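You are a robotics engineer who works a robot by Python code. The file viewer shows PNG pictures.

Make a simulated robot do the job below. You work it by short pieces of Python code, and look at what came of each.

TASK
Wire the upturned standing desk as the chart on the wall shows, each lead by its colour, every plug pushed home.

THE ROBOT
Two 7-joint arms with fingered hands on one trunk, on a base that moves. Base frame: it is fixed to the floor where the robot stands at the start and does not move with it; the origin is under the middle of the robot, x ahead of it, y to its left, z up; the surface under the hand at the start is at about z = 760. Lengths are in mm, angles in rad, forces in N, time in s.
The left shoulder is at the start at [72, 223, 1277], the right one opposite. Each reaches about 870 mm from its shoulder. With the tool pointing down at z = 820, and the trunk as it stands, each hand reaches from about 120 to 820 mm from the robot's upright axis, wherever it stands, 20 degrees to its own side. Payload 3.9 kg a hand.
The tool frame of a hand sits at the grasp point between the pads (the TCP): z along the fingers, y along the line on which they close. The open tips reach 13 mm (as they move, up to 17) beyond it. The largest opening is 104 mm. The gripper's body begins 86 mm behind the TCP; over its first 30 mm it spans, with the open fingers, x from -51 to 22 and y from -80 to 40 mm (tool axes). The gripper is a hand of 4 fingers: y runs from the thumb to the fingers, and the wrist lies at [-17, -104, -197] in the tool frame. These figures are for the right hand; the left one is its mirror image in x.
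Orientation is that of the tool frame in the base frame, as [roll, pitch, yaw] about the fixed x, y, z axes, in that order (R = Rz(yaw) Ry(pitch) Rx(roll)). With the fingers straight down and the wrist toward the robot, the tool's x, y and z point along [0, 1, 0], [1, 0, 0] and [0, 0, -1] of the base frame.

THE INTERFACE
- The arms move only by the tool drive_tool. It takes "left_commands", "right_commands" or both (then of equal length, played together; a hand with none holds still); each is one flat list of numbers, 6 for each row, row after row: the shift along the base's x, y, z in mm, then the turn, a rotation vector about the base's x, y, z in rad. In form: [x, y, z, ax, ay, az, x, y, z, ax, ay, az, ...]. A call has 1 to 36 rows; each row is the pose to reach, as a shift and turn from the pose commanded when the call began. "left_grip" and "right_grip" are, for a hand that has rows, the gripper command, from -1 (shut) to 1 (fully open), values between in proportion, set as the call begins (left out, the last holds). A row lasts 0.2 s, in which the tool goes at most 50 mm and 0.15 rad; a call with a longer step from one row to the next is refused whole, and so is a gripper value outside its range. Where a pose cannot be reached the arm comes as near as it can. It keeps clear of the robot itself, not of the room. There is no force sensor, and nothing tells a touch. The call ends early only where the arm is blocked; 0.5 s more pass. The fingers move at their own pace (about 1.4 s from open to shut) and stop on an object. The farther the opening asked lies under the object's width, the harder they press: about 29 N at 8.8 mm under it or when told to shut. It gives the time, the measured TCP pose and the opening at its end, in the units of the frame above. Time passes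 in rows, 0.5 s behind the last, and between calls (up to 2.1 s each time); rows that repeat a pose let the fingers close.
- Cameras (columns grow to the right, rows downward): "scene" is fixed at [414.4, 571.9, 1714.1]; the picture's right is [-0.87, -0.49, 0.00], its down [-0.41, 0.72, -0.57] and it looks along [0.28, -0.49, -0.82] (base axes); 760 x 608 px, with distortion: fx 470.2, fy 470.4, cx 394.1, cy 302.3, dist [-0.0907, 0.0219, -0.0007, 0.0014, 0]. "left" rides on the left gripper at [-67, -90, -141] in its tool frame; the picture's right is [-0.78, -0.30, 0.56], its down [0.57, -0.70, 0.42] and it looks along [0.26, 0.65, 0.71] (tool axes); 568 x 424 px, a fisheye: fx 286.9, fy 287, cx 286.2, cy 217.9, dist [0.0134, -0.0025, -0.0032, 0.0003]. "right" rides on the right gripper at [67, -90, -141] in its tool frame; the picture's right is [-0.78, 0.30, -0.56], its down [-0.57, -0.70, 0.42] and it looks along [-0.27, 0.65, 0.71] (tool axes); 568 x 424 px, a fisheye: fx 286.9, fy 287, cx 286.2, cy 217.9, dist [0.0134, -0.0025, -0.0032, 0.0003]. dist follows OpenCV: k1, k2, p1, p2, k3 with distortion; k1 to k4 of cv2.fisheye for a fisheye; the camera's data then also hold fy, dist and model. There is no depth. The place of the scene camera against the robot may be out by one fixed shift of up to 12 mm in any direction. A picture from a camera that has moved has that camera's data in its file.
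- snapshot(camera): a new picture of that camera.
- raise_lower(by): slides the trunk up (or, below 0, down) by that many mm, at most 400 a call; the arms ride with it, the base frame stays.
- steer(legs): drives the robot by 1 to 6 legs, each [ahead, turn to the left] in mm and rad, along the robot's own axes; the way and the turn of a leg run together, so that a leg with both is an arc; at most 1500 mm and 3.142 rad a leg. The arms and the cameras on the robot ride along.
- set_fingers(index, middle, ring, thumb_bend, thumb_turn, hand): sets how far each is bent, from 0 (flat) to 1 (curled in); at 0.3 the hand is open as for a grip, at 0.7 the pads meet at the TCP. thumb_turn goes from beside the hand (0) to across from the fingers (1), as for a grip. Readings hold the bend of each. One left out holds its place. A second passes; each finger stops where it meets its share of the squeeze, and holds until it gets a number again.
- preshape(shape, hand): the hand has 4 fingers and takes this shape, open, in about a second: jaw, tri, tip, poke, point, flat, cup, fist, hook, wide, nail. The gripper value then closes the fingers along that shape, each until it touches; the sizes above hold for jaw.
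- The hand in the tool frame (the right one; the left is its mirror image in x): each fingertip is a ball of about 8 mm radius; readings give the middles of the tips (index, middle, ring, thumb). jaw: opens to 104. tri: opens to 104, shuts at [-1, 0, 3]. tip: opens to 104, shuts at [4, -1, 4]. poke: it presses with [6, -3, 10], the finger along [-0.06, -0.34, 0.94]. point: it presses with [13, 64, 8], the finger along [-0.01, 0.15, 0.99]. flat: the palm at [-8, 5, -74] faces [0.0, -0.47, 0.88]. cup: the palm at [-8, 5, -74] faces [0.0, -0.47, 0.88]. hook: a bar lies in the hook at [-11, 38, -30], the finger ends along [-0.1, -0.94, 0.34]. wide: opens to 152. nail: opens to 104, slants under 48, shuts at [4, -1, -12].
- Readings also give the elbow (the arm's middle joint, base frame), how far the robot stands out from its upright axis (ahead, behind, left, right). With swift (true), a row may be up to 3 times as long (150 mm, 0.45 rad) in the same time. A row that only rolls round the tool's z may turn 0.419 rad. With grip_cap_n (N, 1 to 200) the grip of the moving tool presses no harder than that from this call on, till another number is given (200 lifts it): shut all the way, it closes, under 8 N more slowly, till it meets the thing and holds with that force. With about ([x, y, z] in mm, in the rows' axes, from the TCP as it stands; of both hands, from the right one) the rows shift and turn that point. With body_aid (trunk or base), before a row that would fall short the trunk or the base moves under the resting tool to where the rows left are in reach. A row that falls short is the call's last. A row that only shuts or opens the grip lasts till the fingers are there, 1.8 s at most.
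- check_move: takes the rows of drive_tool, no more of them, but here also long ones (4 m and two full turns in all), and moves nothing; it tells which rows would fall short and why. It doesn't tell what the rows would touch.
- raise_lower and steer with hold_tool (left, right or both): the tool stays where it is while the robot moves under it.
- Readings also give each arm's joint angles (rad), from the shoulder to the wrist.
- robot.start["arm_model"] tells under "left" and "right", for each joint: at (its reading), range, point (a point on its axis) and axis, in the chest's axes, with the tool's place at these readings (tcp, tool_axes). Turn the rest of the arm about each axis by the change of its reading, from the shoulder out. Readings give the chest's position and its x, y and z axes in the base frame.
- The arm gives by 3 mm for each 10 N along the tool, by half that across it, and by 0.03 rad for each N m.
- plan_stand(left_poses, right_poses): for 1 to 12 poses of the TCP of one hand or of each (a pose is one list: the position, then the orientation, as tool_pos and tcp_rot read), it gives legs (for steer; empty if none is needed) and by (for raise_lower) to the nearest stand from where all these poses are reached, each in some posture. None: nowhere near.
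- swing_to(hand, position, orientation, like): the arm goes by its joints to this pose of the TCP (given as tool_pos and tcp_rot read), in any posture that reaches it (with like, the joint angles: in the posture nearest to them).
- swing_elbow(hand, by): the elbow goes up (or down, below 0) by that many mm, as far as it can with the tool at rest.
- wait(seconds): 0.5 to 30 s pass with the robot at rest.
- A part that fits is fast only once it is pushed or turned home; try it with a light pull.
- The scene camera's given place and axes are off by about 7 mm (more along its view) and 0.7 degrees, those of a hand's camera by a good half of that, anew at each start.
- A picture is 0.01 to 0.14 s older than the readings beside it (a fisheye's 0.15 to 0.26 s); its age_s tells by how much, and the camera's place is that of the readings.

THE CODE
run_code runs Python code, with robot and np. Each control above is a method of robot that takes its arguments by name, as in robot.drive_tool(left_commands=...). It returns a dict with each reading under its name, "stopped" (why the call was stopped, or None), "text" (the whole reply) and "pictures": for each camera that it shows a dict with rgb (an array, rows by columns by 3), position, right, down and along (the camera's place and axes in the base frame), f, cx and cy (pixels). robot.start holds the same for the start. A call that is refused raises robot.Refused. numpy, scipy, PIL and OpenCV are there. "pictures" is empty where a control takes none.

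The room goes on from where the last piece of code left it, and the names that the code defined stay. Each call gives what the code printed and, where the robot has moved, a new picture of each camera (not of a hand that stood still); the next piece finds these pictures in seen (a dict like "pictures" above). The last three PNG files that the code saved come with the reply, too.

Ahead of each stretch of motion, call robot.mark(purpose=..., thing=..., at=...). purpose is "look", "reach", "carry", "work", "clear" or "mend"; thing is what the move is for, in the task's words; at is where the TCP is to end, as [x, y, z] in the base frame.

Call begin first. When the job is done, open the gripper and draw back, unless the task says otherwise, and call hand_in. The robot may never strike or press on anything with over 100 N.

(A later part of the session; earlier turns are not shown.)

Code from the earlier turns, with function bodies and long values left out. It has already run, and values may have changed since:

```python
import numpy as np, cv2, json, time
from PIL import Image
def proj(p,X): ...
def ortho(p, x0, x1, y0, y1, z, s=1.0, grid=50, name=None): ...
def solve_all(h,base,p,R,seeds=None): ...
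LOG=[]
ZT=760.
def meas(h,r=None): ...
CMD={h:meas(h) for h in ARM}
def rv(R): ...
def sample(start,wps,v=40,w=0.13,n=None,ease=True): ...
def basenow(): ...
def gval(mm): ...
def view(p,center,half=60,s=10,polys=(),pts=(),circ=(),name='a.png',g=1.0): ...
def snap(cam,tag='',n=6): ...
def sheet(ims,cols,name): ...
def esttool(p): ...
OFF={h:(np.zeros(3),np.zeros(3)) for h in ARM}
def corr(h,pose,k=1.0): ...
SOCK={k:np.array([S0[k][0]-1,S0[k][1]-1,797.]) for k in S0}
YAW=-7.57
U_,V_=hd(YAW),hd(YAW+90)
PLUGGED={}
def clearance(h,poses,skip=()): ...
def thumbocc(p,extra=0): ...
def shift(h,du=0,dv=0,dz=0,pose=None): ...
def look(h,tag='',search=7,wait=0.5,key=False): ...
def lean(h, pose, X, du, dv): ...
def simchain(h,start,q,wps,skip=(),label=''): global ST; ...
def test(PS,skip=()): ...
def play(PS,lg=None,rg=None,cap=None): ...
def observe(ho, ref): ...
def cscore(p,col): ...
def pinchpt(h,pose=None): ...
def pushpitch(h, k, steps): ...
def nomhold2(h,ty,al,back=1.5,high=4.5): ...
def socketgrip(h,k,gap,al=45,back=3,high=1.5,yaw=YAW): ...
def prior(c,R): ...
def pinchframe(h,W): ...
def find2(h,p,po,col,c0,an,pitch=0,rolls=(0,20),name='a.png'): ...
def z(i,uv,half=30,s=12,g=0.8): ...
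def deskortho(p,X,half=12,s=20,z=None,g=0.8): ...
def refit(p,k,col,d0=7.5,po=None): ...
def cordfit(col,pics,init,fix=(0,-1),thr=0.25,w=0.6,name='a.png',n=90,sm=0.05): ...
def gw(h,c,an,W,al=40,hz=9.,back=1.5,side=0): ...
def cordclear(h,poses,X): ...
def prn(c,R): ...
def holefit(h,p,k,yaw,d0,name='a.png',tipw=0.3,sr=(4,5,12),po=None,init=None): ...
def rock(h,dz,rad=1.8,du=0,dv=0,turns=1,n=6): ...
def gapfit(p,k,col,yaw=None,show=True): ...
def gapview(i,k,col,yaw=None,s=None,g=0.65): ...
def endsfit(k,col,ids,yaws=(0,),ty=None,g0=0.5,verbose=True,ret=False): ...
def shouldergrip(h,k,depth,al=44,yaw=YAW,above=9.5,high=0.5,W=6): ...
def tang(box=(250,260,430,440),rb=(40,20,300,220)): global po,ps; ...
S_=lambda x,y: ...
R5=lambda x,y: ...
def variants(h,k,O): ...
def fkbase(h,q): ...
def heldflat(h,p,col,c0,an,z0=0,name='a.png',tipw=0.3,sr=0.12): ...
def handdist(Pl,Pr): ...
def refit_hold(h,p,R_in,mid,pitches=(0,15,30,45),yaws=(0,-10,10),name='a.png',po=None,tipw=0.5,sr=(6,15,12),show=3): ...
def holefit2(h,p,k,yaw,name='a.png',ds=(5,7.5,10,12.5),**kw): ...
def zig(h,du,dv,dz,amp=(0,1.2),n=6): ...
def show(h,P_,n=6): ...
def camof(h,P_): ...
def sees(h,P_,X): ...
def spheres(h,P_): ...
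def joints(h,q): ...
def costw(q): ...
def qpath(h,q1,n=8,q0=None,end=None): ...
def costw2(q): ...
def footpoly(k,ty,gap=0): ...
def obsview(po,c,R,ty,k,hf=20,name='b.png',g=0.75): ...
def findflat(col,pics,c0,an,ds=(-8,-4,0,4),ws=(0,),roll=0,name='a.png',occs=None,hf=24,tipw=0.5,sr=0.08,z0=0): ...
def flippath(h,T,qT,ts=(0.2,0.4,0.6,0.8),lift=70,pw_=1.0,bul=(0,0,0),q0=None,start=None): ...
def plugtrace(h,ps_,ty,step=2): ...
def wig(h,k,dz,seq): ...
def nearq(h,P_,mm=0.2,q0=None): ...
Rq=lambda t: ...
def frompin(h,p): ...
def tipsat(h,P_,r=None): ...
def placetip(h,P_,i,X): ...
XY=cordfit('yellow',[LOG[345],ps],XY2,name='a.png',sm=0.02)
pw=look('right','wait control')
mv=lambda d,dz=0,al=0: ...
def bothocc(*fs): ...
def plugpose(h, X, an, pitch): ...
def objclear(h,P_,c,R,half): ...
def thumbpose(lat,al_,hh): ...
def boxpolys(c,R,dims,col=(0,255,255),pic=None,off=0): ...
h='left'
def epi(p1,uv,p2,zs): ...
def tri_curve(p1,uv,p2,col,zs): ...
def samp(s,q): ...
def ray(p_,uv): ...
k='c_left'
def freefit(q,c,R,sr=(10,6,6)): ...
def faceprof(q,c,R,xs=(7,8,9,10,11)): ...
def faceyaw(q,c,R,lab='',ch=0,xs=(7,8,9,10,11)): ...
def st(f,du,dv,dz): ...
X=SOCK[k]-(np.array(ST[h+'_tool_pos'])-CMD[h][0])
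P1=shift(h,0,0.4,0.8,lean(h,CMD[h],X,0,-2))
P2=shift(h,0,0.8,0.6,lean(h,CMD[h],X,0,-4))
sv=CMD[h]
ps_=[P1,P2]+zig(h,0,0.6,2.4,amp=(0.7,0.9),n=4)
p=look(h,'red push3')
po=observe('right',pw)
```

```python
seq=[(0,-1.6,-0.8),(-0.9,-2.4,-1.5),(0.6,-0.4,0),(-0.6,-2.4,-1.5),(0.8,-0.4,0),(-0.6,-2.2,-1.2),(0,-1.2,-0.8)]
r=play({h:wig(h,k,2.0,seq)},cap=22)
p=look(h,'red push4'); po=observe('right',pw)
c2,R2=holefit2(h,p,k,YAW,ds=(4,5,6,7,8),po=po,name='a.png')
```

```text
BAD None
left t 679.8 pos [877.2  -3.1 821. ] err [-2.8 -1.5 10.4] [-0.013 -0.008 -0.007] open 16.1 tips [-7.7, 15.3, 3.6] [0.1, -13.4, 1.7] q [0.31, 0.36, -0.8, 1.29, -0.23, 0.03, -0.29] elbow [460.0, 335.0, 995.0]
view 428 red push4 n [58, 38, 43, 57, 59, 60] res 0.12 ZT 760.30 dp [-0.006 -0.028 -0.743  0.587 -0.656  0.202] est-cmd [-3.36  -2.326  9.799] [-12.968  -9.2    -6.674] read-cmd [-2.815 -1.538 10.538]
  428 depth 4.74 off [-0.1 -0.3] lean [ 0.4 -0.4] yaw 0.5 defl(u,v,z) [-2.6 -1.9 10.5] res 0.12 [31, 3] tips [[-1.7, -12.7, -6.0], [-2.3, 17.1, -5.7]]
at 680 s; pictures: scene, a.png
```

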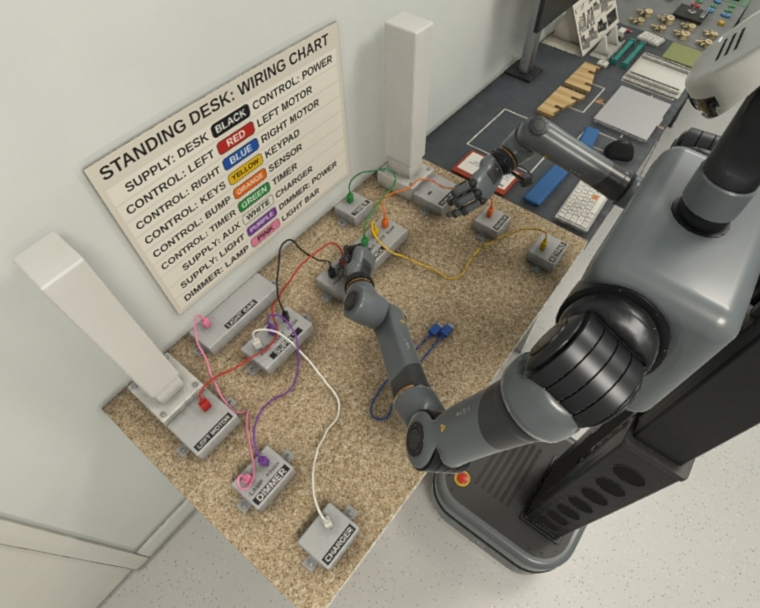

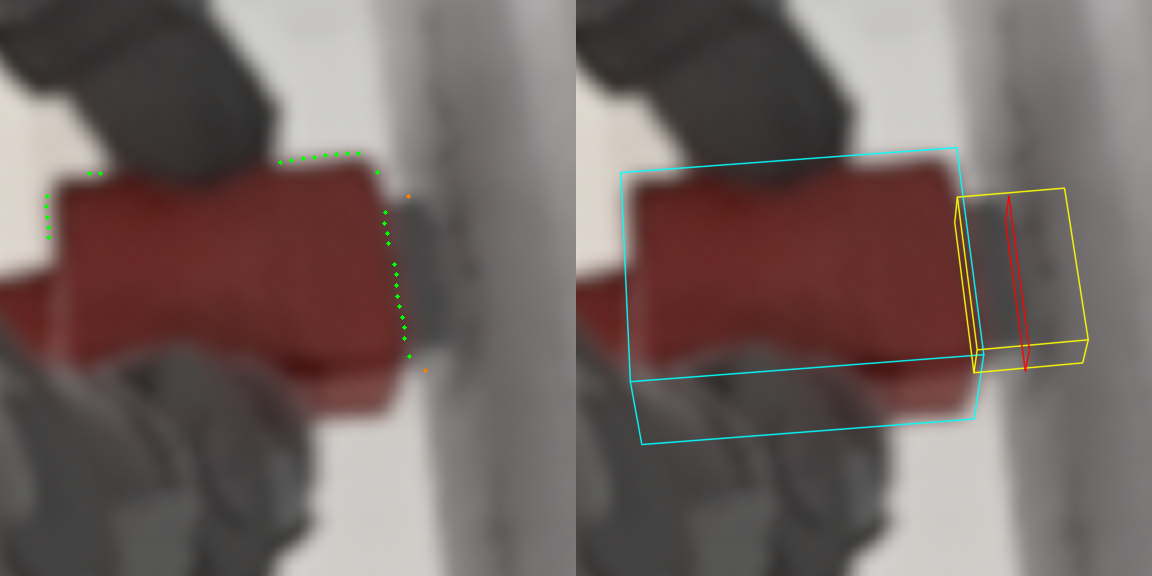

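```python
obsview(po,c2,R2,'flat',k,hf=18)
for i in (359,361,363,365,367,369,395,397,399,401,61,69,70,74,420,422,424,426,428):
    q=LOG[i]; t_,R_=esttool(q); d=t_-q['cmd'][0]; w=rv(R_@q['cmd'][1].T)*1e3
    print(i,q['tag'],'defl u %.1f v %.1f z %.1f'%(d@U_,d@V_,d[2]),'rot u %.0f v %.0f z %.0f'%(w@U_,w@V_,w[2]),np.round(q['r']['left_joint angles'],1).tolist(),q['r']['left_fingertips'][0],q['r']['left_fingertips'][3])
ims=[view(LOG[i],SOCK[k]+[0,0,18],18,14,name=None,g=0.7)[0] for i in (411,421,425,429)]
sheet(ims,2,'a.png')
```

```text
359 K1 enter defl u -0.7 v 1.1 z 2.4 rot u -6 v 1 z -4 [1.2, 0.8, -1.9, 1.2, -1.7, -0.4, 2.5] [-8.2, 9.5, 4.5] [0.1, -12.6, 2.5]
361 K1 push defl u -1.4 v 0.0 z 3.0 rot u -8 v 1 z -5 [1.2, 0.7, -1.9, 1.2, -1.7, -0.4, 2.5] [-8.1, 8.8, 3.9] [0.5, -11.9, 2.6]
363 K1 push2 defl u -1.9 v -1.6 z 4.7 rot u -11 v -1 z -6 [1.2, 0.7, -1.9, 1.2, -1.7, -0.4, 2.5] [-8.0, 9.9, 3.8] [0.5, -11.9, 2.6]
365 K1 push3 defl u -2.3 v -2.6 z 8.1 rot u -15 v -5 z -7 [1.2, 0.7, -2.0, 1.2, -1.7, -0.4, 2.5] [-8.0, 9.9, 3.8] [0.5, -11.9, 2.6]
367 K1 push4 defl u -2.6 v -1.8 z 8.4 rot u -15 v -4 z -5 [1.2, 0.7, -2.0, 1.2, -1.7, -0.4, 2.6] [-8.0, 9.9, 3.8] [-0.3, -12.4, 2.2]
369 K1 push5 defl u -2.3 v -2.1 z 7.3 rot u -14 v -4 z -6 [1.2, 0.7, -2.0, 1.2, -1.7, -0.4, 2.6] [-8.0, 9.9, 3.8] [0.3, -11.2, 2.0]
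395 K2 push defl u -0.6 v -1.6 z 4.5 rot u -6 v -8 z -6 [1.0, 0.9, -1.8, 1.6, 2.6, 1.1, -1.8] [-8.3, 9.9, 4.5] [4.2, -11.5, 1.7]
397 K2 push2 defl u -0.3 v -2.9 z 7.2 rot u -7 v -13 z -5 [1.0, 0.9, -1.8, 1.6, 2.6, 1.1, -1.8] [-7.5, 10.5, 4.2] [3.4, -10.3, 0.9]
399 K2 push3 defl u 0.0 v -2.6 z 6.9 rot u -6 v -11 z -5 [1.0, 0.9, -1.8, 1.6, 2.6, 1.1, -1.7] [-7.5, 10.5, 4.2] [3.7, -11.0, 2.2]
401 K2 push4 defl u -0.0 v -3.0 z 8.7 rot u -7 v -13 z -5 [1.0, 0.9, -1.8, 1.6, 2.6, 1.1, -1.7] [-7.5, 10.5, 4.2] [3.7, -11.0, 2.2]
61 in lmotor defl u -1.3 v -0.8 z 3.4 rot u 0 v -2 z -3 [0.3, 1.0, -0.2, 1.0, 2.4, -1.0, -2.6] [-8.0, 15.0, 5.3] [-3.8, -15.2, 4.5]
69 press lmotor defl u -0.4 v 0.3 z 4.4 rot u -5 v -4 z -1 [0.3, 1.0, -0.2, 1.0, 2.4, -1.0, -2.6] [-7.9, 19.5, 4.9] [-3.0, -10.0, 2.1]
70 press lmotor defl u 0.4 v -0.8 z 7.9 rot u -6 v -9 z -0 [0.3, 1.0, -0.2, 1.0, 2.4, -1.0, -2.6] [-7.9, 19.5, 4.9] [-3.0, -10.0, 2.1]
74 press lmotor defl u -0.2 v -0.7 z 5.8 rot u -2 v -5 z -2 [0.4, 1.0, -0.2, 0.8, 2.4, -1.2, -2.6] [-7.9, 18.9, 3.7] [-4.1, -10.3, 1.3]
420 red enter4 defl u -1.3 v -0.1 z 3.9 rot u -5 v 0 z -5 [0.3, 0.4, -0.8, 1.3, -0.2, -0.1, -0.3] [-7.9, 14.9, 3.9] [1.6, -14.5, 1.4]
422 red push defl u -2.2 v -2.1 z 6.2 rot u -11 v -2 z -8 [0.3, 0.4, -0.8, 1.3, -0.2, -0.1, -0.3] [-7.9, 14.9, 3.9] [0.1, -13.4, 1.7]
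424 red push2 defl u -2.4 v -3.2 z 6.7 rot u -12 v -3 z -6 [0.3, 0.4, -0.8, 1.3, -0.2, 0.0, -0.3] [-7.9, 14.9, 3.9] [0.1, -13.4, 1.7]
426 red push3 defl u -2.6 v -3.5 z 8.6 rot u -14 v -6 z -7 [0.3, 0.4, -0.8, 1.3, -0.2, 0.0, -0.3] [-7.9, 15.9, 4.3] [0.1, -13.4, 1.7]
428 red push4 defl u -3.0 v -2.7 z 9.8 rot u -12 v -11 z -7 [0.3, 0.4, -0.8, 1.3, -0.2, 0.0, -0.3] [-7.7, 15.3, 3.6] [0.1, -13.4, 1.7]
at 680 s; pictures: b.png, a.png
```

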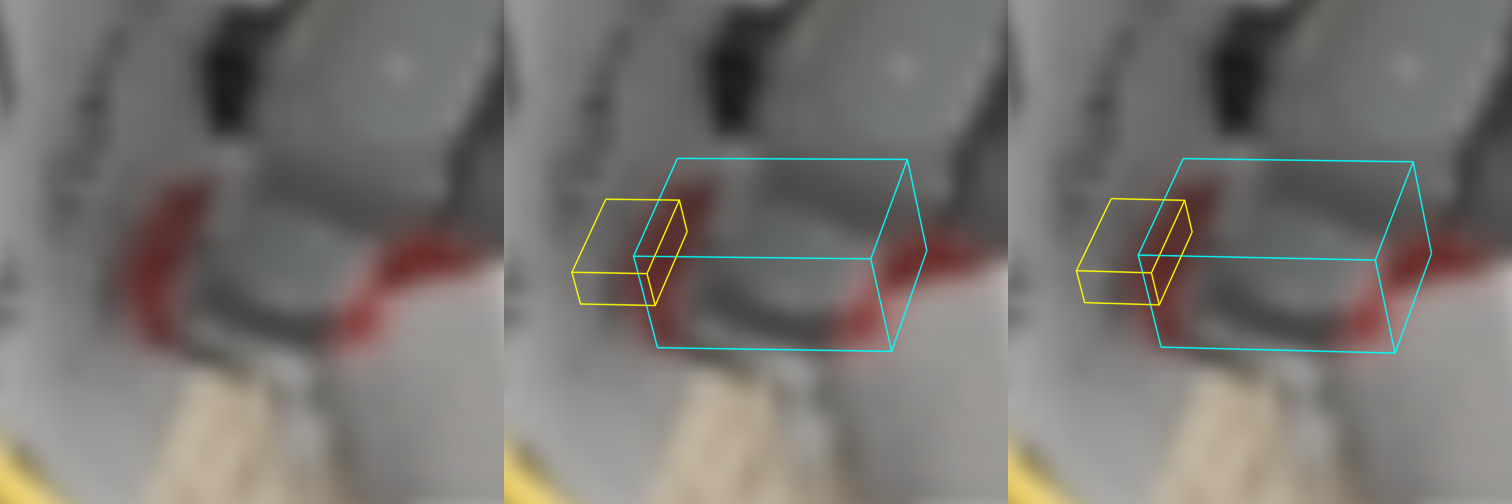

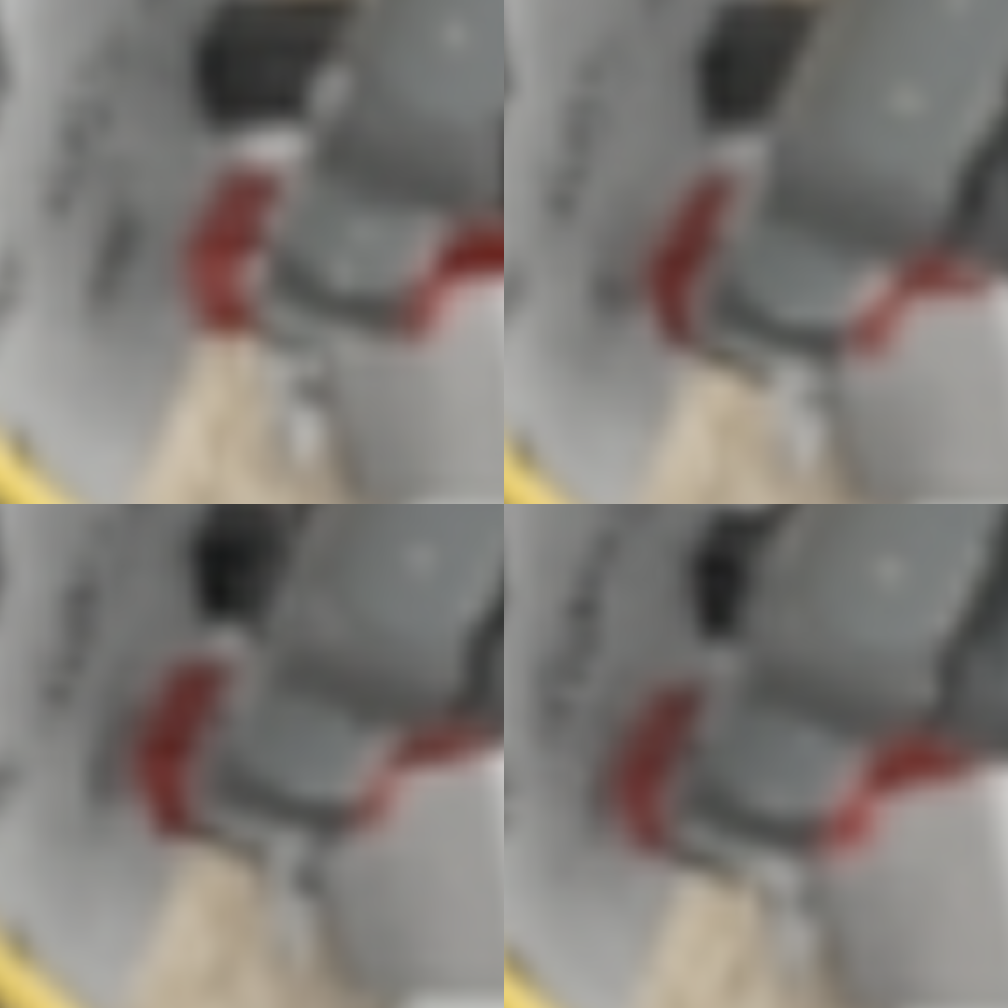

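```python
z0=ST['left_tool_pos'][2]
r=play({h:[shift(h,1.3,0.5,0),shift(h,2.6,-0.5,0),shift(h,2.4,0.3,0)]},cap=22)
p=look(h,'red push5'); po=observe('right',pw)
c2,R2=holefit2(h,p,k,YAW,ds=(4,5,6,7,8),po=po,name='a.png')
```

```text
BAD None
left t 681.0 pos [879.5  -4.1 818.4] err [-2.9 -2.5  7.8] [-0.011 -0.007 -0.008] open 16.1 tips [-7.7, 15.3, 3.6] [0.1, -13.4, 1.7] q [0.32, 0.36, -0.81, 1.28, -0.22, 0.03, -0.29] elbow [463.0, 332.0, 1000.0]
view 430 red push5 n [62, 42, 36, 58, 65, 63] res 0.12 ZT 760.30 dp [ 0.023  0.192  0.038  1.721 -0.46  -0.407] est-cmd [-3.467 -2.277  7.56 ] [-10.743  -5.705  -7.259] read-cmd [-2.834 -2.519  7.738]
  430 depth 7.78 off [-0.4 -0.3] lean [-4.  -1.8] yaw 0.9 defl(u,v,z) [-2.5 -2.9  7.7] res 0.09 [31, 4] tips [[-1.8, -13.0, -5.4], [-3.2, 16.8, -5.0]]
at 682 s; pictures: scene, a.png
```

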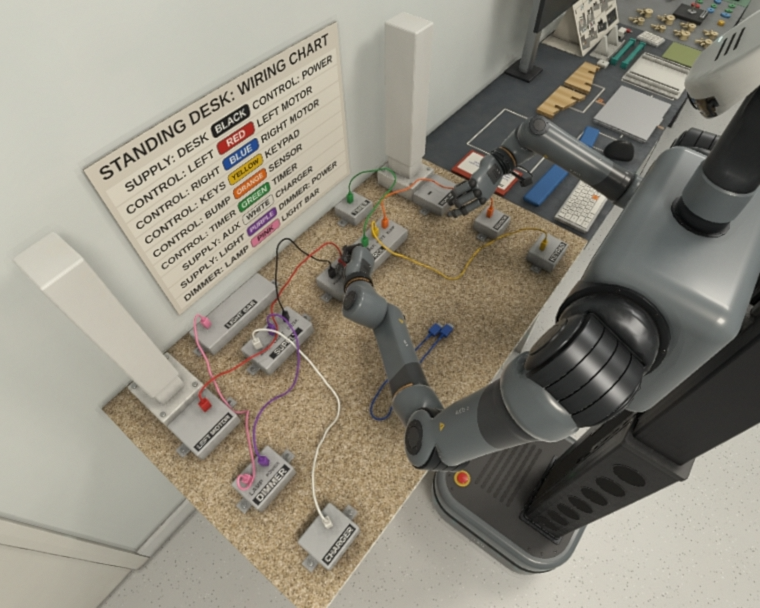

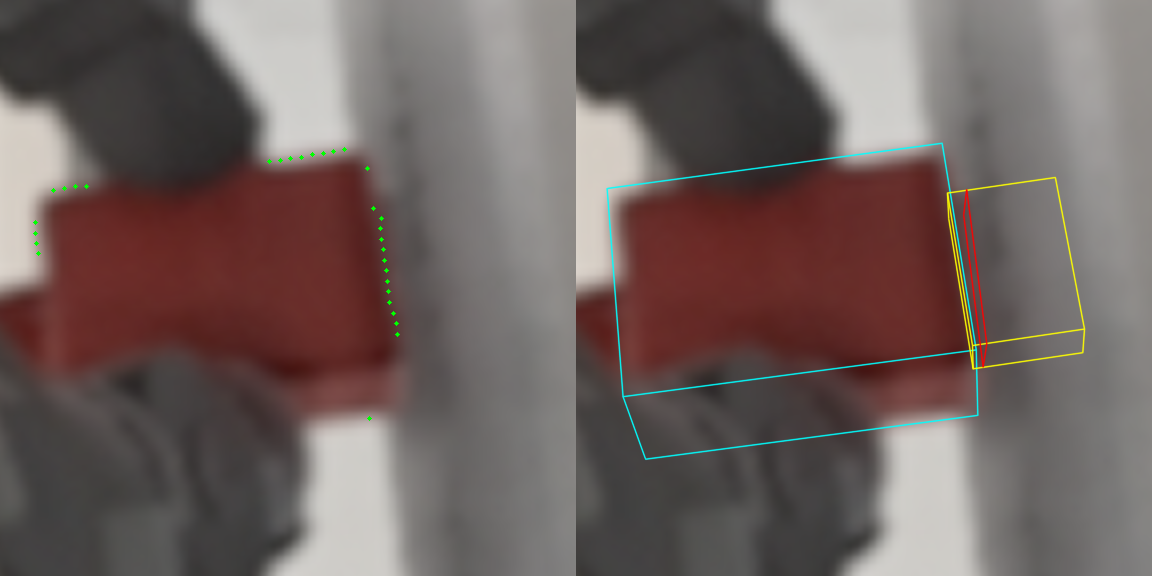

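```python
r=play({h:zig(h,-0.8,-0.5,3.0,amp=(0.9,0.5),n=4)},cap=22)
p=look(h,'red push6'); po=observe('right',pw)
c2,R2=holefit2(h,p,k,YAW,ds=(7,8,9),po=po,name='a.png')
endsfit(k,'red',[p['id']],yaws=(0,)); endsfit('c_power','black',[p['id']],yaws=(0,))
```

```text
BAD None
left t 682.7 pos [878.5  -3.6 817. ] err [-3.1 -1.6  9.4] [-0.012 -0.008 -0.007] open 16.1 tips [-7.7, 15.3, 3.6] [0.1, -13.4, 1.7] q [0.32, 0.36, -0.8, 1.27, -0.22, 0.04, -0.3] elbow [460.0, 333.0, 998.0]
view 432 red push6 n [59, 41, 36, 56, 61, 67] res 0.12 ZT 760.30 dp [ 0.371  0.34  -0.276  0.093  1.426 -0.362] est-cmd [-3.526 -2.436  9.262] [-10.561  -7.805  -7.521] read-cmd [-3.075 -1.629  9.338]
  432 depth 8.52 off [-0.5  0.2] lean [-3.7  1.5] yaw 1.7 defl(u,v,z) [-2.8 -2.   9.3] res 0.11 [35, 3] tips [[-2.0, -12.5, -6.1], [-1.7, 17.2, -5.3]]
c_left centre h 14.02 gap 0.27 yaw 1 lean [-3.1  1.2] res 0.12
    view 432  bottom 0.41 (16) top 27.71 (6)
c_power centre h 14.39 gap 0.59 yaw -1 lean [ 0.5 -0.4] res 0.09
    view 432  bottom 0.58 (8) top -
at 683 s; pictures: scene, a.png
```

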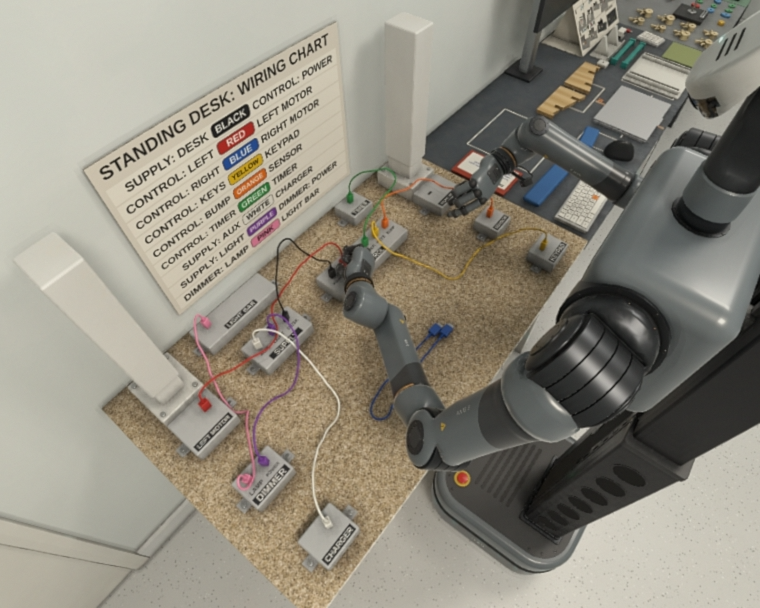

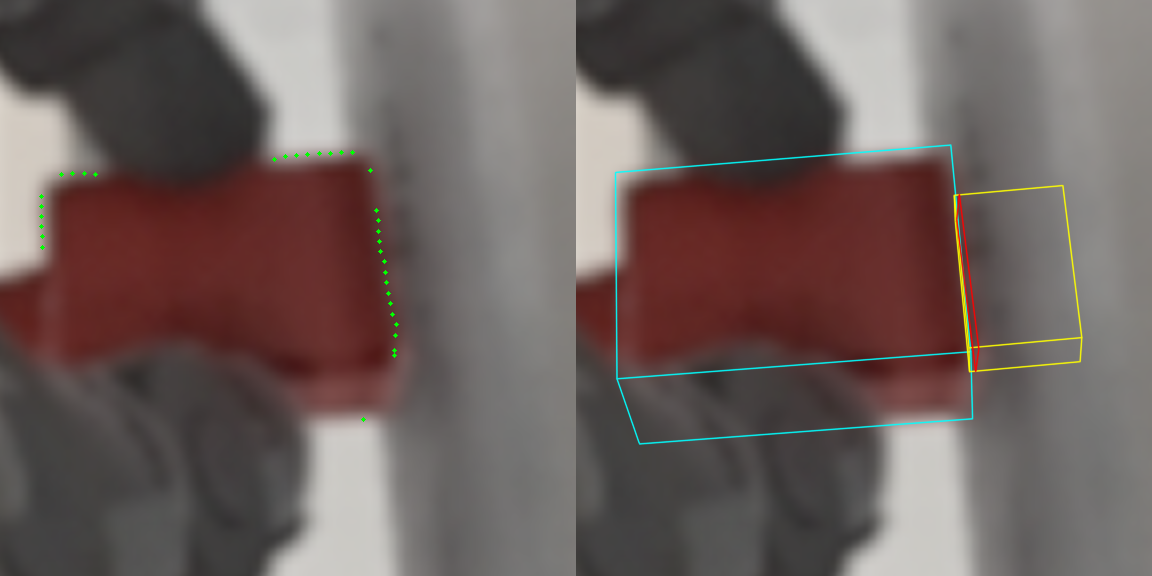

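```python
cand=[]
X=SOCK['lmotor']+[0,0,14]
for q in LOG:
    if q['cam'] in('left','right') and q['id']>74 and 'rgb' in q:
        d=np.linalg.norm(X-q['position']); a=(X-q['position'])@q['along']/d
        if d<420 and a>0.45:
            uv=proj(q,X)
            if 15<uv[0]<553 and 15<uv[1]<409:
                s=samp(cscore(q,'red'),uv)
                if s>0.2: cand.append(q['id']); print(q['id'],q['tag'],'d %.0f'%d,'cam h %.0f'%(q['position'][2]-ZT),uv.round(),round(float(s),2))
for i in cand:
    try: endsfit('lmotor','red',[i],yaws=(0,))
    except Exception as e: print(i,e)
print(SOCK['lmotor'][2]-ZT,{k_:round(v[2]-ZT,2) for k_,v in SOCK.items()})
```

```text
83 observe s_light d 176 cam h 151 [438. 391.] 1.0
84 over s_light d 325 cam h 74 [242.  82.] 1.0
86 at s_light d 324 cam h 59 [279.  79.] 1.0
87 observe d 177 cam h 152 [439. 390.] 1.0
88 at s_light d 324 cam h 59 [279.  79.] 1.0
89 observe d 177 cam h 152 [439. 390.] 1.0
90 at s_light d 324 cam h 71 [268.  81.] 1.0
91 observe d 177 cam h 152 [439. 390.] 1.0
92 in s_light d 324 cam h 64 [265.  84.] 1.0
93 observe d 178 cam h 152 [438. 390.] 1.0
94 observe s_light d 176 cam h 151 [437. 390.] 1.0
95 in s_light d 327 cam h 61 [239.  87.] 1.0
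96 in s_light d 327 cam h 53 [237.  90.] 1.0
97 in s_light d 328 cam h 50 [230.  91.] 1.0
98 pull s_light d 327 cam h 60 [242.  87.] 1.0
99 hold white d 176 cam h 151 [437. 390.] 1.0
127 over d_power d 351 cam h 95 [296. 190.] 1.0
129 at d_power d 352 cam h 66 [334. 206.] 1.0
132 at d_power d 352 cam h 66 [334. 206.] 1.0
134 at d_power d 350 cam h 64 [332. 202.] 1.0
136 in d_power d 351 cam h 58 [329. 202.] 1.0
138 in d_power d 349 cam h 70 [311. 194.] 1.0
140 in d_power d 350 cam h 69 [310. 194.] 1.0
141 pull d_power d 348 cam h 75 [307. 192.] 1.0
lmotor centre h 13.86 gap 0.11 yaw 1 lean [0.2 0.8] res 0.11
    view 83  bottom 0.66 (15) top 27.58 (7)
lmotor centre h 14.67 gap 0.92 yaw -1 lean [1.  1.8] res 0.08
    view 84  bottom 0.73 (6) top 28.43 (4)
lmotor centre h 14.59 gap 0.84 yaw -1 lean [0.4 1.3] res 0.11
    view 86  bottom 0.81 (6) top 28.23 (4)
lmotor centre h 14.20 gap 0.45 yaw -9 lean [-1.6  0.6] res 0.21
    view 87  bottom 1.02 (9) top 27.94 (7)
lmotor centre h 14.57 gap 0.82 yaw -1 lean [0.4 1.3] res 0.11
    view 88  bottom 0.79 (6) top 28.21 (4)
lmotor centre h 14.16 gap 0.41 yaw -8 lean [-1.7  0.7] res 0.17
    view 89  bottom 0.97 (6) top 27.92 (7)
lmotor centre h 14.64 gap 0.89 yaw -1 lean [0.7 1.6] res 0.10
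    view 90  bottom 0.95 (6) top 28.33 (4)
lmotor centre h 14.26 gap 0.51 yaw -9 lean [-1.4  0.5] res 0.17
    view 91  bottom 1.06 (8) top 27.95 (7)
lmotor centre h 14.55 gap 0.80 yaw -1 lean [0.9 1.8] res 0.07
    view 92  bottom 0.81 (6) top 28.22 (4)
lmotor centre h 15.55 gap 1.80 yaw 3 lean [ 2.  -0.2] res 0.12
    view 93  bottom 2.02 (15) top 29.29 (10)
lmotor centre h 14.81 gap 1.06 yaw 4 lean [ 2.6 -0.4] res 0.09
    view 94  bottom 1.20 (13) top 28.55 (10)
lmotor centre h 14.72 gap 0.97 yaw -1 lean [0.5 1.3] res 0.09
    view 95  bottom 0.67 (5) top 28.45 (4)
lmotor centre h 14.65 gap 0.90 yaw -1 lean [0.9 2.3] res 0.07
    view 96  bottom 0.70 (5) top 28.30 (4)
lmotor centre h 14.40 gap 0.65 yaw -1 lean [0.2 0.9] res 0.05
    view 97  bottom 0.33 (5) top 28.20 (4)
lmotor centre h 14.58 gap 0.83 yaw -1 lean [0.2 0.9] res 0.08
    view 98  bottom 0.26 (5) top 28.36 (4)
lmotor centre h 14.69 gap 0.94 yaw 4 lean [2.2 0.1] res 0.07
    view 99  bottom 1.12 (15) top 28.44 (7)
lmotor centre h 14.21 gap 0.46 yaw 0 lean [-0.2  2.4] res 0.09
    view 127  bottom 0.45 (5) top 27.89 (7)
lmotor centre h 14.21 gap 0.46 yaw 1 lean [0.1 2.7] res 0.08
    view 129  bottom 0.30 (5) top 28.11 (1)
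lmotor centre h 14.28 gap 0.53 yaw 1 lean [0.3 2.9] res 0.06
    view 132  bottom 0.39 (5) top 28.20 (1)
lmotor centre h 14.33 gap 0.58 yaw 0 lean [0.1 2.9] res 0.07
    view 134  bottom 0.43 (5) top 28.24 (1)
lmotor centre h 14.28 gap 0.53 yaw 2 lean [-0.7  2.4] res 0.06
    view 136  bottom 0.30 (5) top 28.13 (1)
lmotor centre h 14.12 gap 0.37 yaw 1 lean [0.  2.8] res 0.09
    view 138  bottom 0.17 (5) top 28.05 (1)
lmotor centre h 14.06 gap 0.31 yaw 1 lean [-0.6  2.6] res 0.06
    view 140  bottom 0.28 (5) top 27.85 (1)
lmotor centre h 14.22 gap 0.47 yaw 1 lean [-0.2  2.7] res 0.09
    view 141  bottom 0.36 (5) top 28.02 (2)
35.8393143699667 {'c_power': np.float64(35.83), 'c_left': np.float64(35.82), 'c_right': np.float64(35.83), 'c_timer': np.float64(35.84), 'c_keys': np.float64(36.07), 'c_bump': np.float64(36.03), 's_aux': np.float64(35.83), 's_light': np.float64(35.86), 's_desk': np.float64(35.81), 'lightbar': np.float64(35.83), 'lmotor': np.float64(35.84), 'd_lamp': np.float64(36.55), 'd_power': np.float64(35.88), 'timer': np.float64(35.84), 'rmotor': np.float64(35.84), 'charger': np.float64(35.8), 'keypad': np.float64(35.86), 'sensor': np.float64(35.87)}
at 683 s; pictures: none, as the robot has not moved
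```

```python
ps=snap('scene','blue')
im=[ortho(q,550,650,-30,90,ZT+12.9,s=5,grid=20) for q in (LOG[407],po,ps)]
Image.fromarray(np.hstack(im)).save('a.png')
Image.fromarray(np.hstack([view(LOG[407],np.array([600,20,ZT+6]),30,10,name=None)[0],view(po,np.array([595,20,ZT+6]),30,10,name=None)[0]])).save('b.png')
```

```text
at 683 s; pictures: a.png, b.png
```

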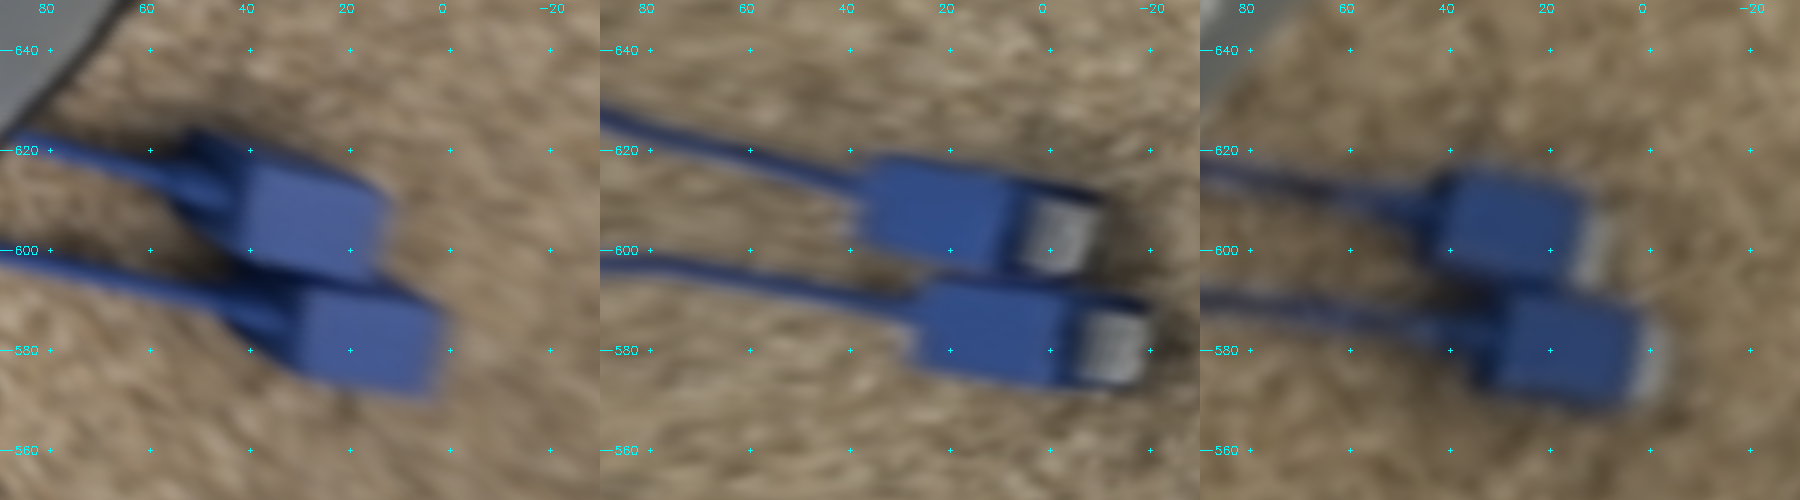

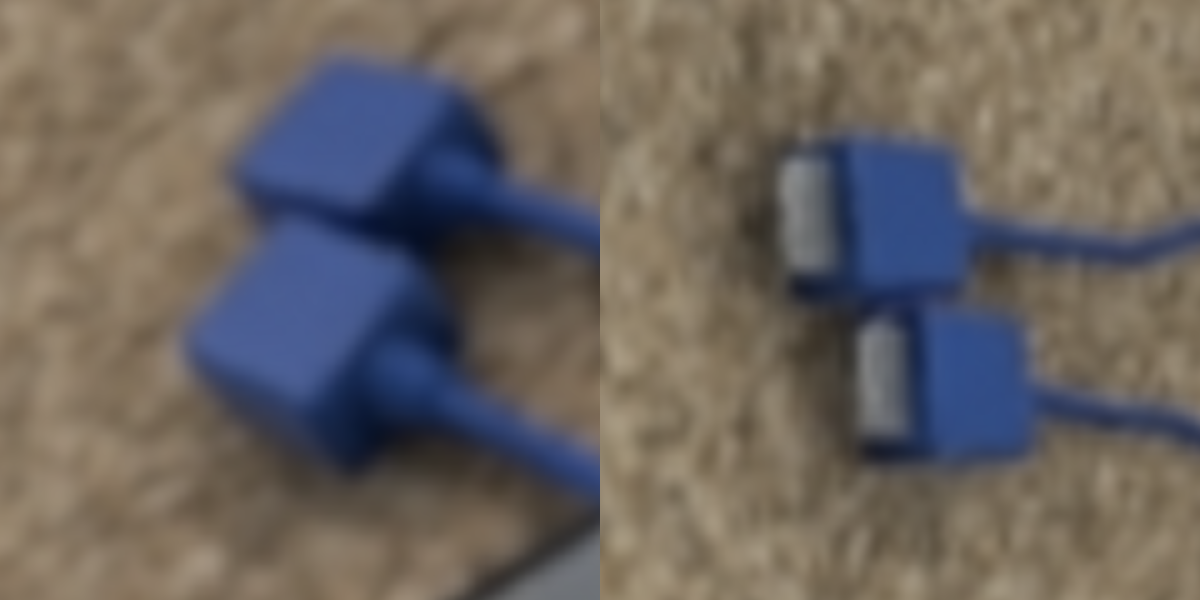

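```python
PLUGGED['c_left']='red'
cB1,RB1=findflat('blue',[po,LOG[407]],np.array([605,26.]),-104,ds=(-3,0,3),name='a.png',tipw=0.3)
cB2,RB2=findflat('blue',[po,LOG[407]],np.array([583,15.]),-99,ds=(-3,0,3),name='b.png',tipw=0.3)
an=np.degrees(np.arctan2(RB1[1,0],RB1[0,0]))
OFF[h]=(np.array([0,1.0,1.8]),OFF[h][1]*0)
G=corr(h,gw(h,cB1[:2],an,28,32,9.5,4.5))
E=(G[0]+[17,31,0],G[1]); H=(E[0]+[0,0,30],E[1])
F=shift(h,-1.4,0,0)
m=meas(h)[0]; U=(m-[0,0,1.2]+[-0.6,-0.6,0],CMD[h][1])
B1_=(U[0]-22*U_+[0,0,3],U[1]); B2_=(U[0]-55*U_+8*V_+[0,0,20],U[1])
S=solve_all(h,basenow(),*H); q0=np.array(ST['left_joint angles'])
for s in sorted(S,key=lambda s:np.abs(s[1]-q0).sum())[:6]: print(round(s[0],2),s[1].round(2))
qT=nearq(h,H); W=flippath(h,H,qT,lift=40,start=B2_)
ps_=sample(U,[B1_,B2_]+W,v=38,w=0.14)
ok=test({h:[U]+ps_},skip=('c_left',)); cordclear(h,ps_,XY); print(min(handdist(x,CMD['right']) for x in ps_))
for x in ps_[::3]: print((x[0]-[0,0,ZT]).round(),x[1][:,2].round(2))
```

```text
[608.   27.3   8.1] yaw -102.2 pitch -1.3 roll -9.5
    res 0.23 [29, 20]
[607.3  27.4   8.3] yaw -105.8 pitch -0.0 roll -16.7
    res 0.38 [25, 26]
[607.1  25.    6.9] yaw -103.6 pitch -0.0 roll -5.2
    res 0.33 [23, 23]
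[582.2  16.4   8. ] yaw -97.1 pitch 0.7 roll -8.3
    res 0.28 [25, 36]
[583.2  16.9   8.6] yaw -95.4 pitch 2.0 roll -6.2
    res 0.55 [34, 43]
[583.2  16.8   8.9] yaw -96.3 pitch -2.4 roll -11.7
    res 0.43 [21, 39]
0.4 [-0.49  0.16 -0.54  2.11  0.06 -0.86  0.66]
0.4 [-0.51  0.09 -0.51  2.11  0.06 -0.88  0.59]
0.12 [-0.12  0.78 -0.58  2.04 -2.74  0.71 -2.06]
0.15 [-0.2   0.7  -0.51  2.04 -2.71  0.73 -2.19]
0.15 [-0.21  0.69 -0.5   2.03 -2.71  0.73 -2.21]
0.03 [ 1.42  0.79 -2.54  2.02 -0.52 -0.87 -2.96]
left
 clear: [('thumbIP', (11.2, 'plug c_power', 0)), ('idxDIP', (15.9, 'control', 0)), ('thumbbase', (26.9, 'control', 0)), ('idxPIP', (28.1, 'control', 0)), ('cam', (36.9, 'desk', 0))]
 ik: maxerr 0.0 0.000 minmargin 0.40 qend [-0.448  0.272 -0.588  2.109  0.041 -0.835  0.803] elbow [229. 341. 991.]
  19 rows; every row is in reach
 cord clearance [('idxPIP', (95, 0)), ('idxDIP', (100, 0)), ('idx', (104, 0)), ('midPIP', (111, 0)), ('ringPIP', (120, 0))]
165.26735451911503
[857.  -1.  60.] [ 0.83 -0.16 -0.53]
[798.  19.  88.] [ 0.73 -0.14 -0.67]
[760.  29.  97.] [ 0.54 -0.16 -0.83]
[722.  40.  95.] [ 0.32 -0.22 -0.92]
[683.  51.  80.] [ 0.12 -0.33 -0.94]
[643.  62.  51.] [-0.04 -0.47 -0.88]
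at 683 s; pictures: scene, a.png, b.png
```

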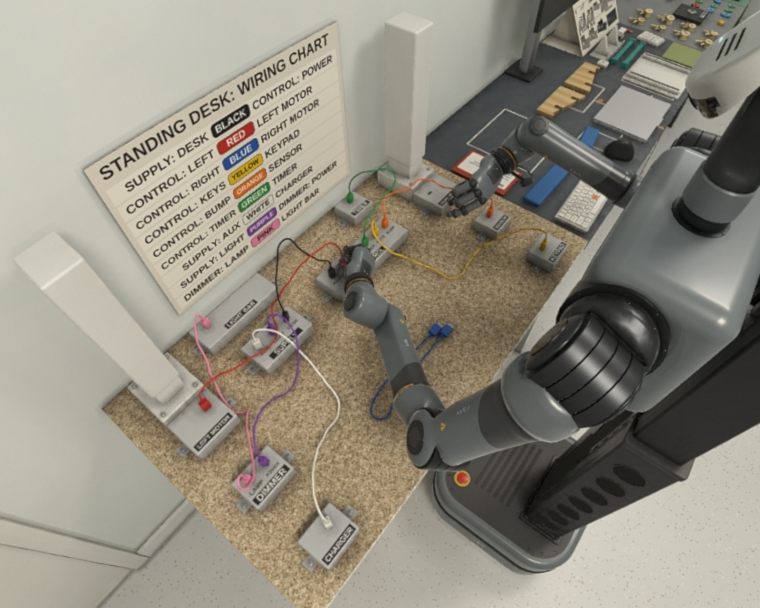

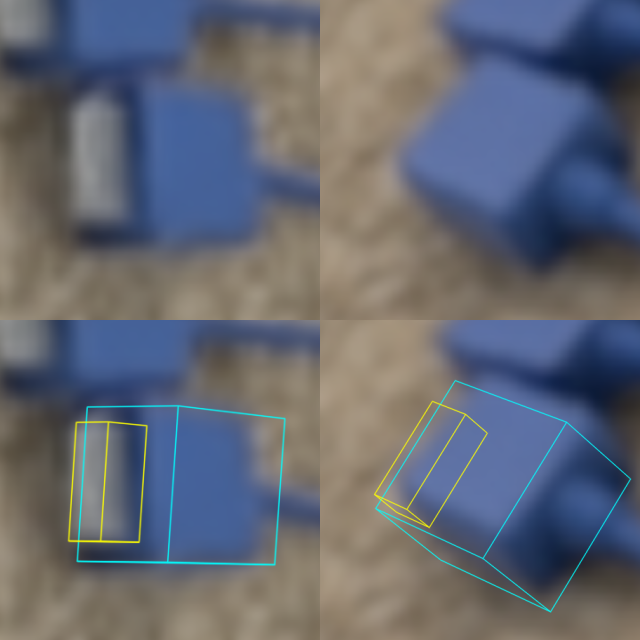

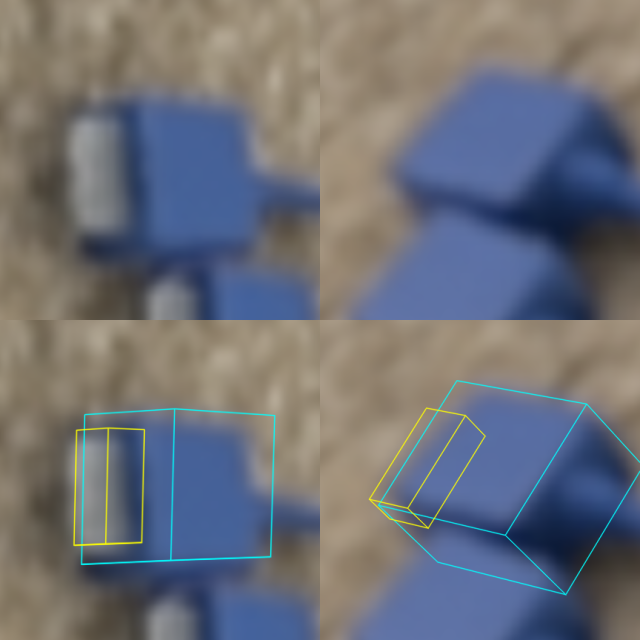

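```python
r=play({h:[F,F]},cap=22)
m=meas(h)[0]; U=(m-[0,0,1.2]+[0.3,-0.7,0],CMD[h][1])
B1_=(U[0]-22*U_+[0,0,3],U[1]); B2_=(U[0]-55*U_+8*V_+[0,0,20],U[1])
W=flippath(h,H,qT,lift=40,start=B2_); ps_=sample(U,[B1_,B2_]+W,v=38,w=0.14)
robot.mark(purpose='clear',thing='red plug in CONTROL: LEFT',at=B2_[0].round().tolist())
r=play({h:[U]})
r=play({h:[U,U]+ps_[:3]},lg=gval(28))
p=look(h,'after left'); po=observe('right',pw)
for kk,cc in (('c_left','red'),('c_power','black'),('c_timer','green')): endsfit(kk,cc,[p['id']],yaws=(0,))
Image.fromarray(cv2.resize(p['rgb'],None,fx=2,fy=2,interpolation=cv2.INTER_CUBIC)).save('b.png')
```

```text
BAD None
left t 683.7 pos [878.   -3.5 816.9] err [-2.2 -1.7  9.3] [-0.009 -0.007 -0.009] open 16.0 tips [-7.7, 15.3, 3.6] [0.1, -13.4, 1.7] q [0.31, 0.36, -0.8, 1.28, -0.23, 0.04, -0.3] elbow [459.0, 331.0, 997.0]
left t 684.2 pos [877.7  -5.1 818.2] err [-0.6 -0.9  2.5] [-0.003 -0.002 -0.004] open 15.7 tips [-7.7, 15.3, 3.6] [0.1, -13.4, 1.7] q [0.31, 0.37, -0.81, 1.3, -0.22, 0.01, -0.29] elbow [460.0, 336.0, 997.0]
left t 686.5 pos [810.8  15.5 843.9] err [0.  0.5 1.7] [ 0.001  0.004 -0.003] open 28.1 tips [-8.9, 21.0, 3.4] [-0.6, -22.6, 2.7] q [0.12, 0.49, -0.81, 1.66, -0.23, -0.17, -0.19] elbow [408.0, 380.0, 996.0]
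view 435 after left n [168, 103, 90, 104, 58, 100] res 0.13 ZT 760.30 dp [-0.707  0.887  0.106  0.88  -1.135  0.445] est-cmd [-0.78   0.899  1.694] [ 1.24   1.316 -3.71 ] read-cmd [0.402 0.447 1.607]
c_left centre h 13.87 gap 0.12 yaw -0 lean [-0.2  0.5] res 0.08
    view 435  bottom 0.25 (11) top 27.56 (7)
c_power centre h 14.21 gap 0.41 yaw -2 lean [-0.3 -1. ] res 0.02
    view 435  bottom 0.38 (5) top -
c_timer centre h 14.22 gap 0.62 yaw -9 lean [-2.1  3.5] res 0.23
    view 435  bottom 0.91 (6) top 28.05 (2)
at 687 s; pictures: scene, left, b.png
```

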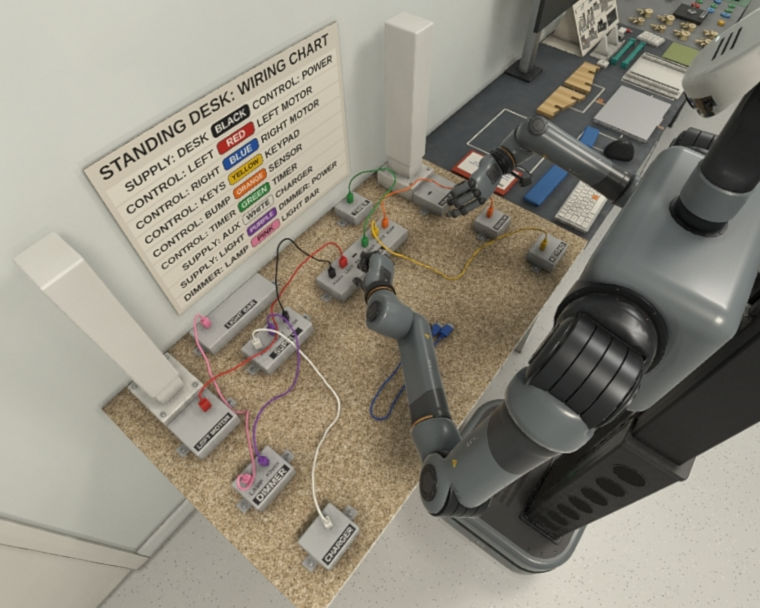

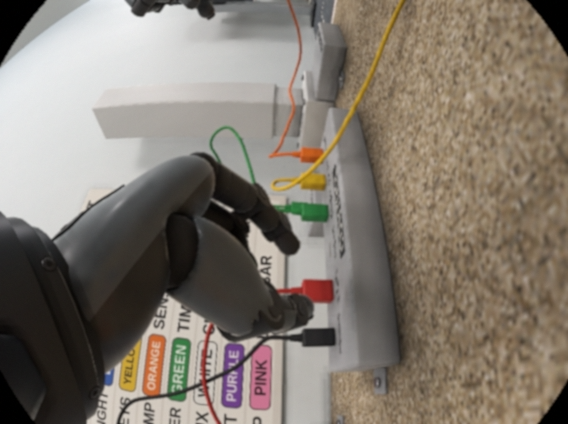

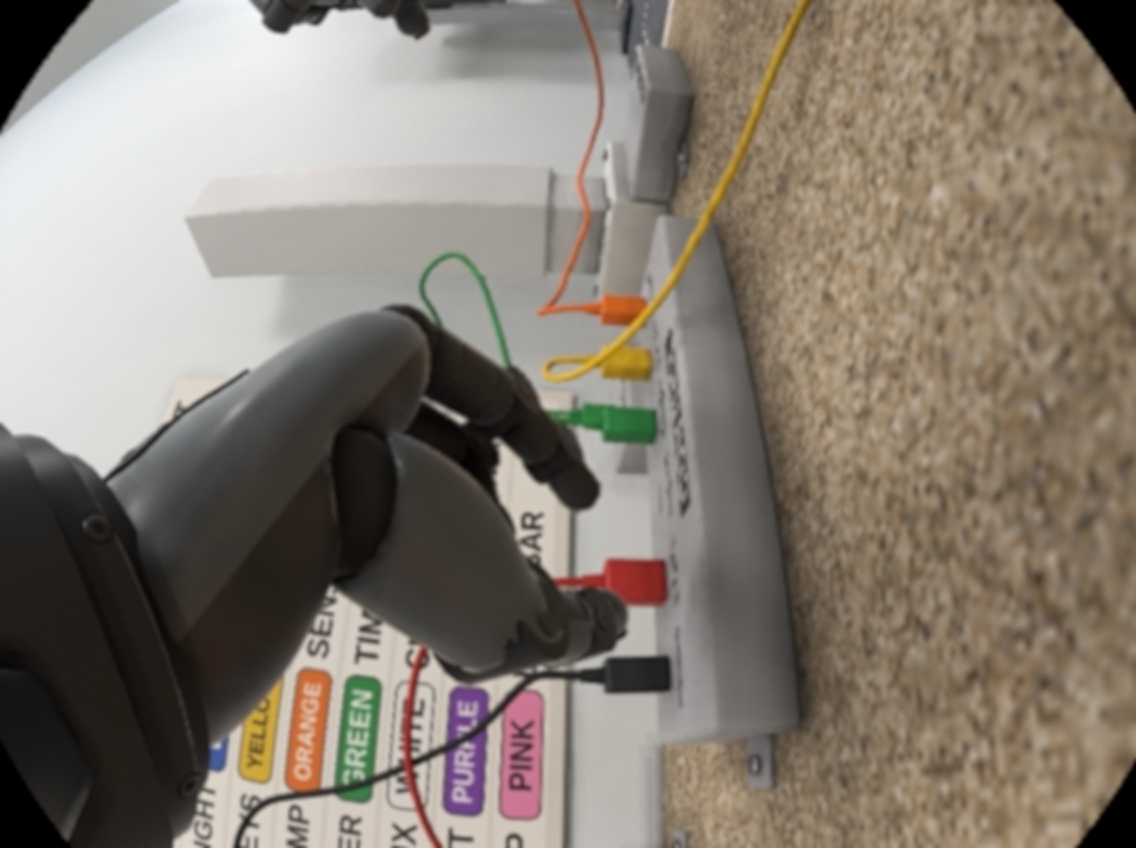

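```python
robot.mark(purpose='reach',thing='blue lead, first plug',at=G[0].round().tolist())
r=play({h:ps_[3:]})
p=look(h,'blue hover')
cB1,RB1=findflat('blue',[p],np.array([605,27.]),-103,ds=(-3,0,3),occs=[thumbocc(p)],name=None)
cB2,RB2=findflat('blue',[p],np.array([583,16.]),-99,ds=(-3,0,3),occs=[thumbocc(p)],name=None)
t,Rt=esttool(p); T=t+np.array(p['r'][h+'_fingertips'])@Rt.T; print((T-[0,0,ZT]).round(1))
view(p,np.array([600,25,ZT+6]),50,8,name='b.png',polys=boxpolys(cB1,RB1,'flat',pic=p)+boxpolys(cB2,RB2,'flat',pic=p))
im=[ortho(q,550,670,-10,130,ZT+2.5,s=5,grid=20) for q in (p,LOG[407])]
Image.fromarray(np.hstack(im)).save('a.png')
```

```text
left t 690.5 pos [628.8  67.3 801.1] err [1.  0.5 2.2] [-0.002 -0.004  0.001] open 28.1 tips [-8.9, 21.0, 3.4] [-0.6, -22.6, 2.7] q [-0.49, 0.19, -0.56, 2.13, 0.05, -0.86, 0.7] elbow [221.0, 320.0, 993.0]
view 437 blue hover n [147, 54, 63, 63, 40, 55, 5, 5] res 0.15 ZT 760.31 dp [ 0.197  1.168  0.177  0.351 -0.793 -0.422] est-cmd [-0.476  1.14   2.036] [-1.415 -4.871 -0.095] read-cmd [0.717 0.49  2.045]
[605.   26.8   7.3] yaw -101.3 pitch -2.8 roll -2.0
    res 0.34 [107]
[605.   26.8   7.3] yaw -101.3 pitch -2.7 roll -2.0
    res 0.34 [107]
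[605.   26.8   7.3] yaw -101.3 pitch -2.7 roll -2.0
    res 0.34 [107]
[581.2  15.3   6.7] yaw -98.5 pitch -1.0 roll -0.6
    res 0.24 [86]
[581.2  15.3   6.7] yaw -98.5 pitch -1.0 roll -0.6
    res 0.25 [86]
[581.2  15.3   6.7] yaw -98.5 pitch -1.0 roll -0.6
    res 0.26 [86]
[[648.1  58.   40.8]
 [627.9 101.6  74.2]
 [623.9 121.9  70.6]
 [604.6  66.7  40.3]]
at 691 s; pictures: scene, left, b.png, a.png
```

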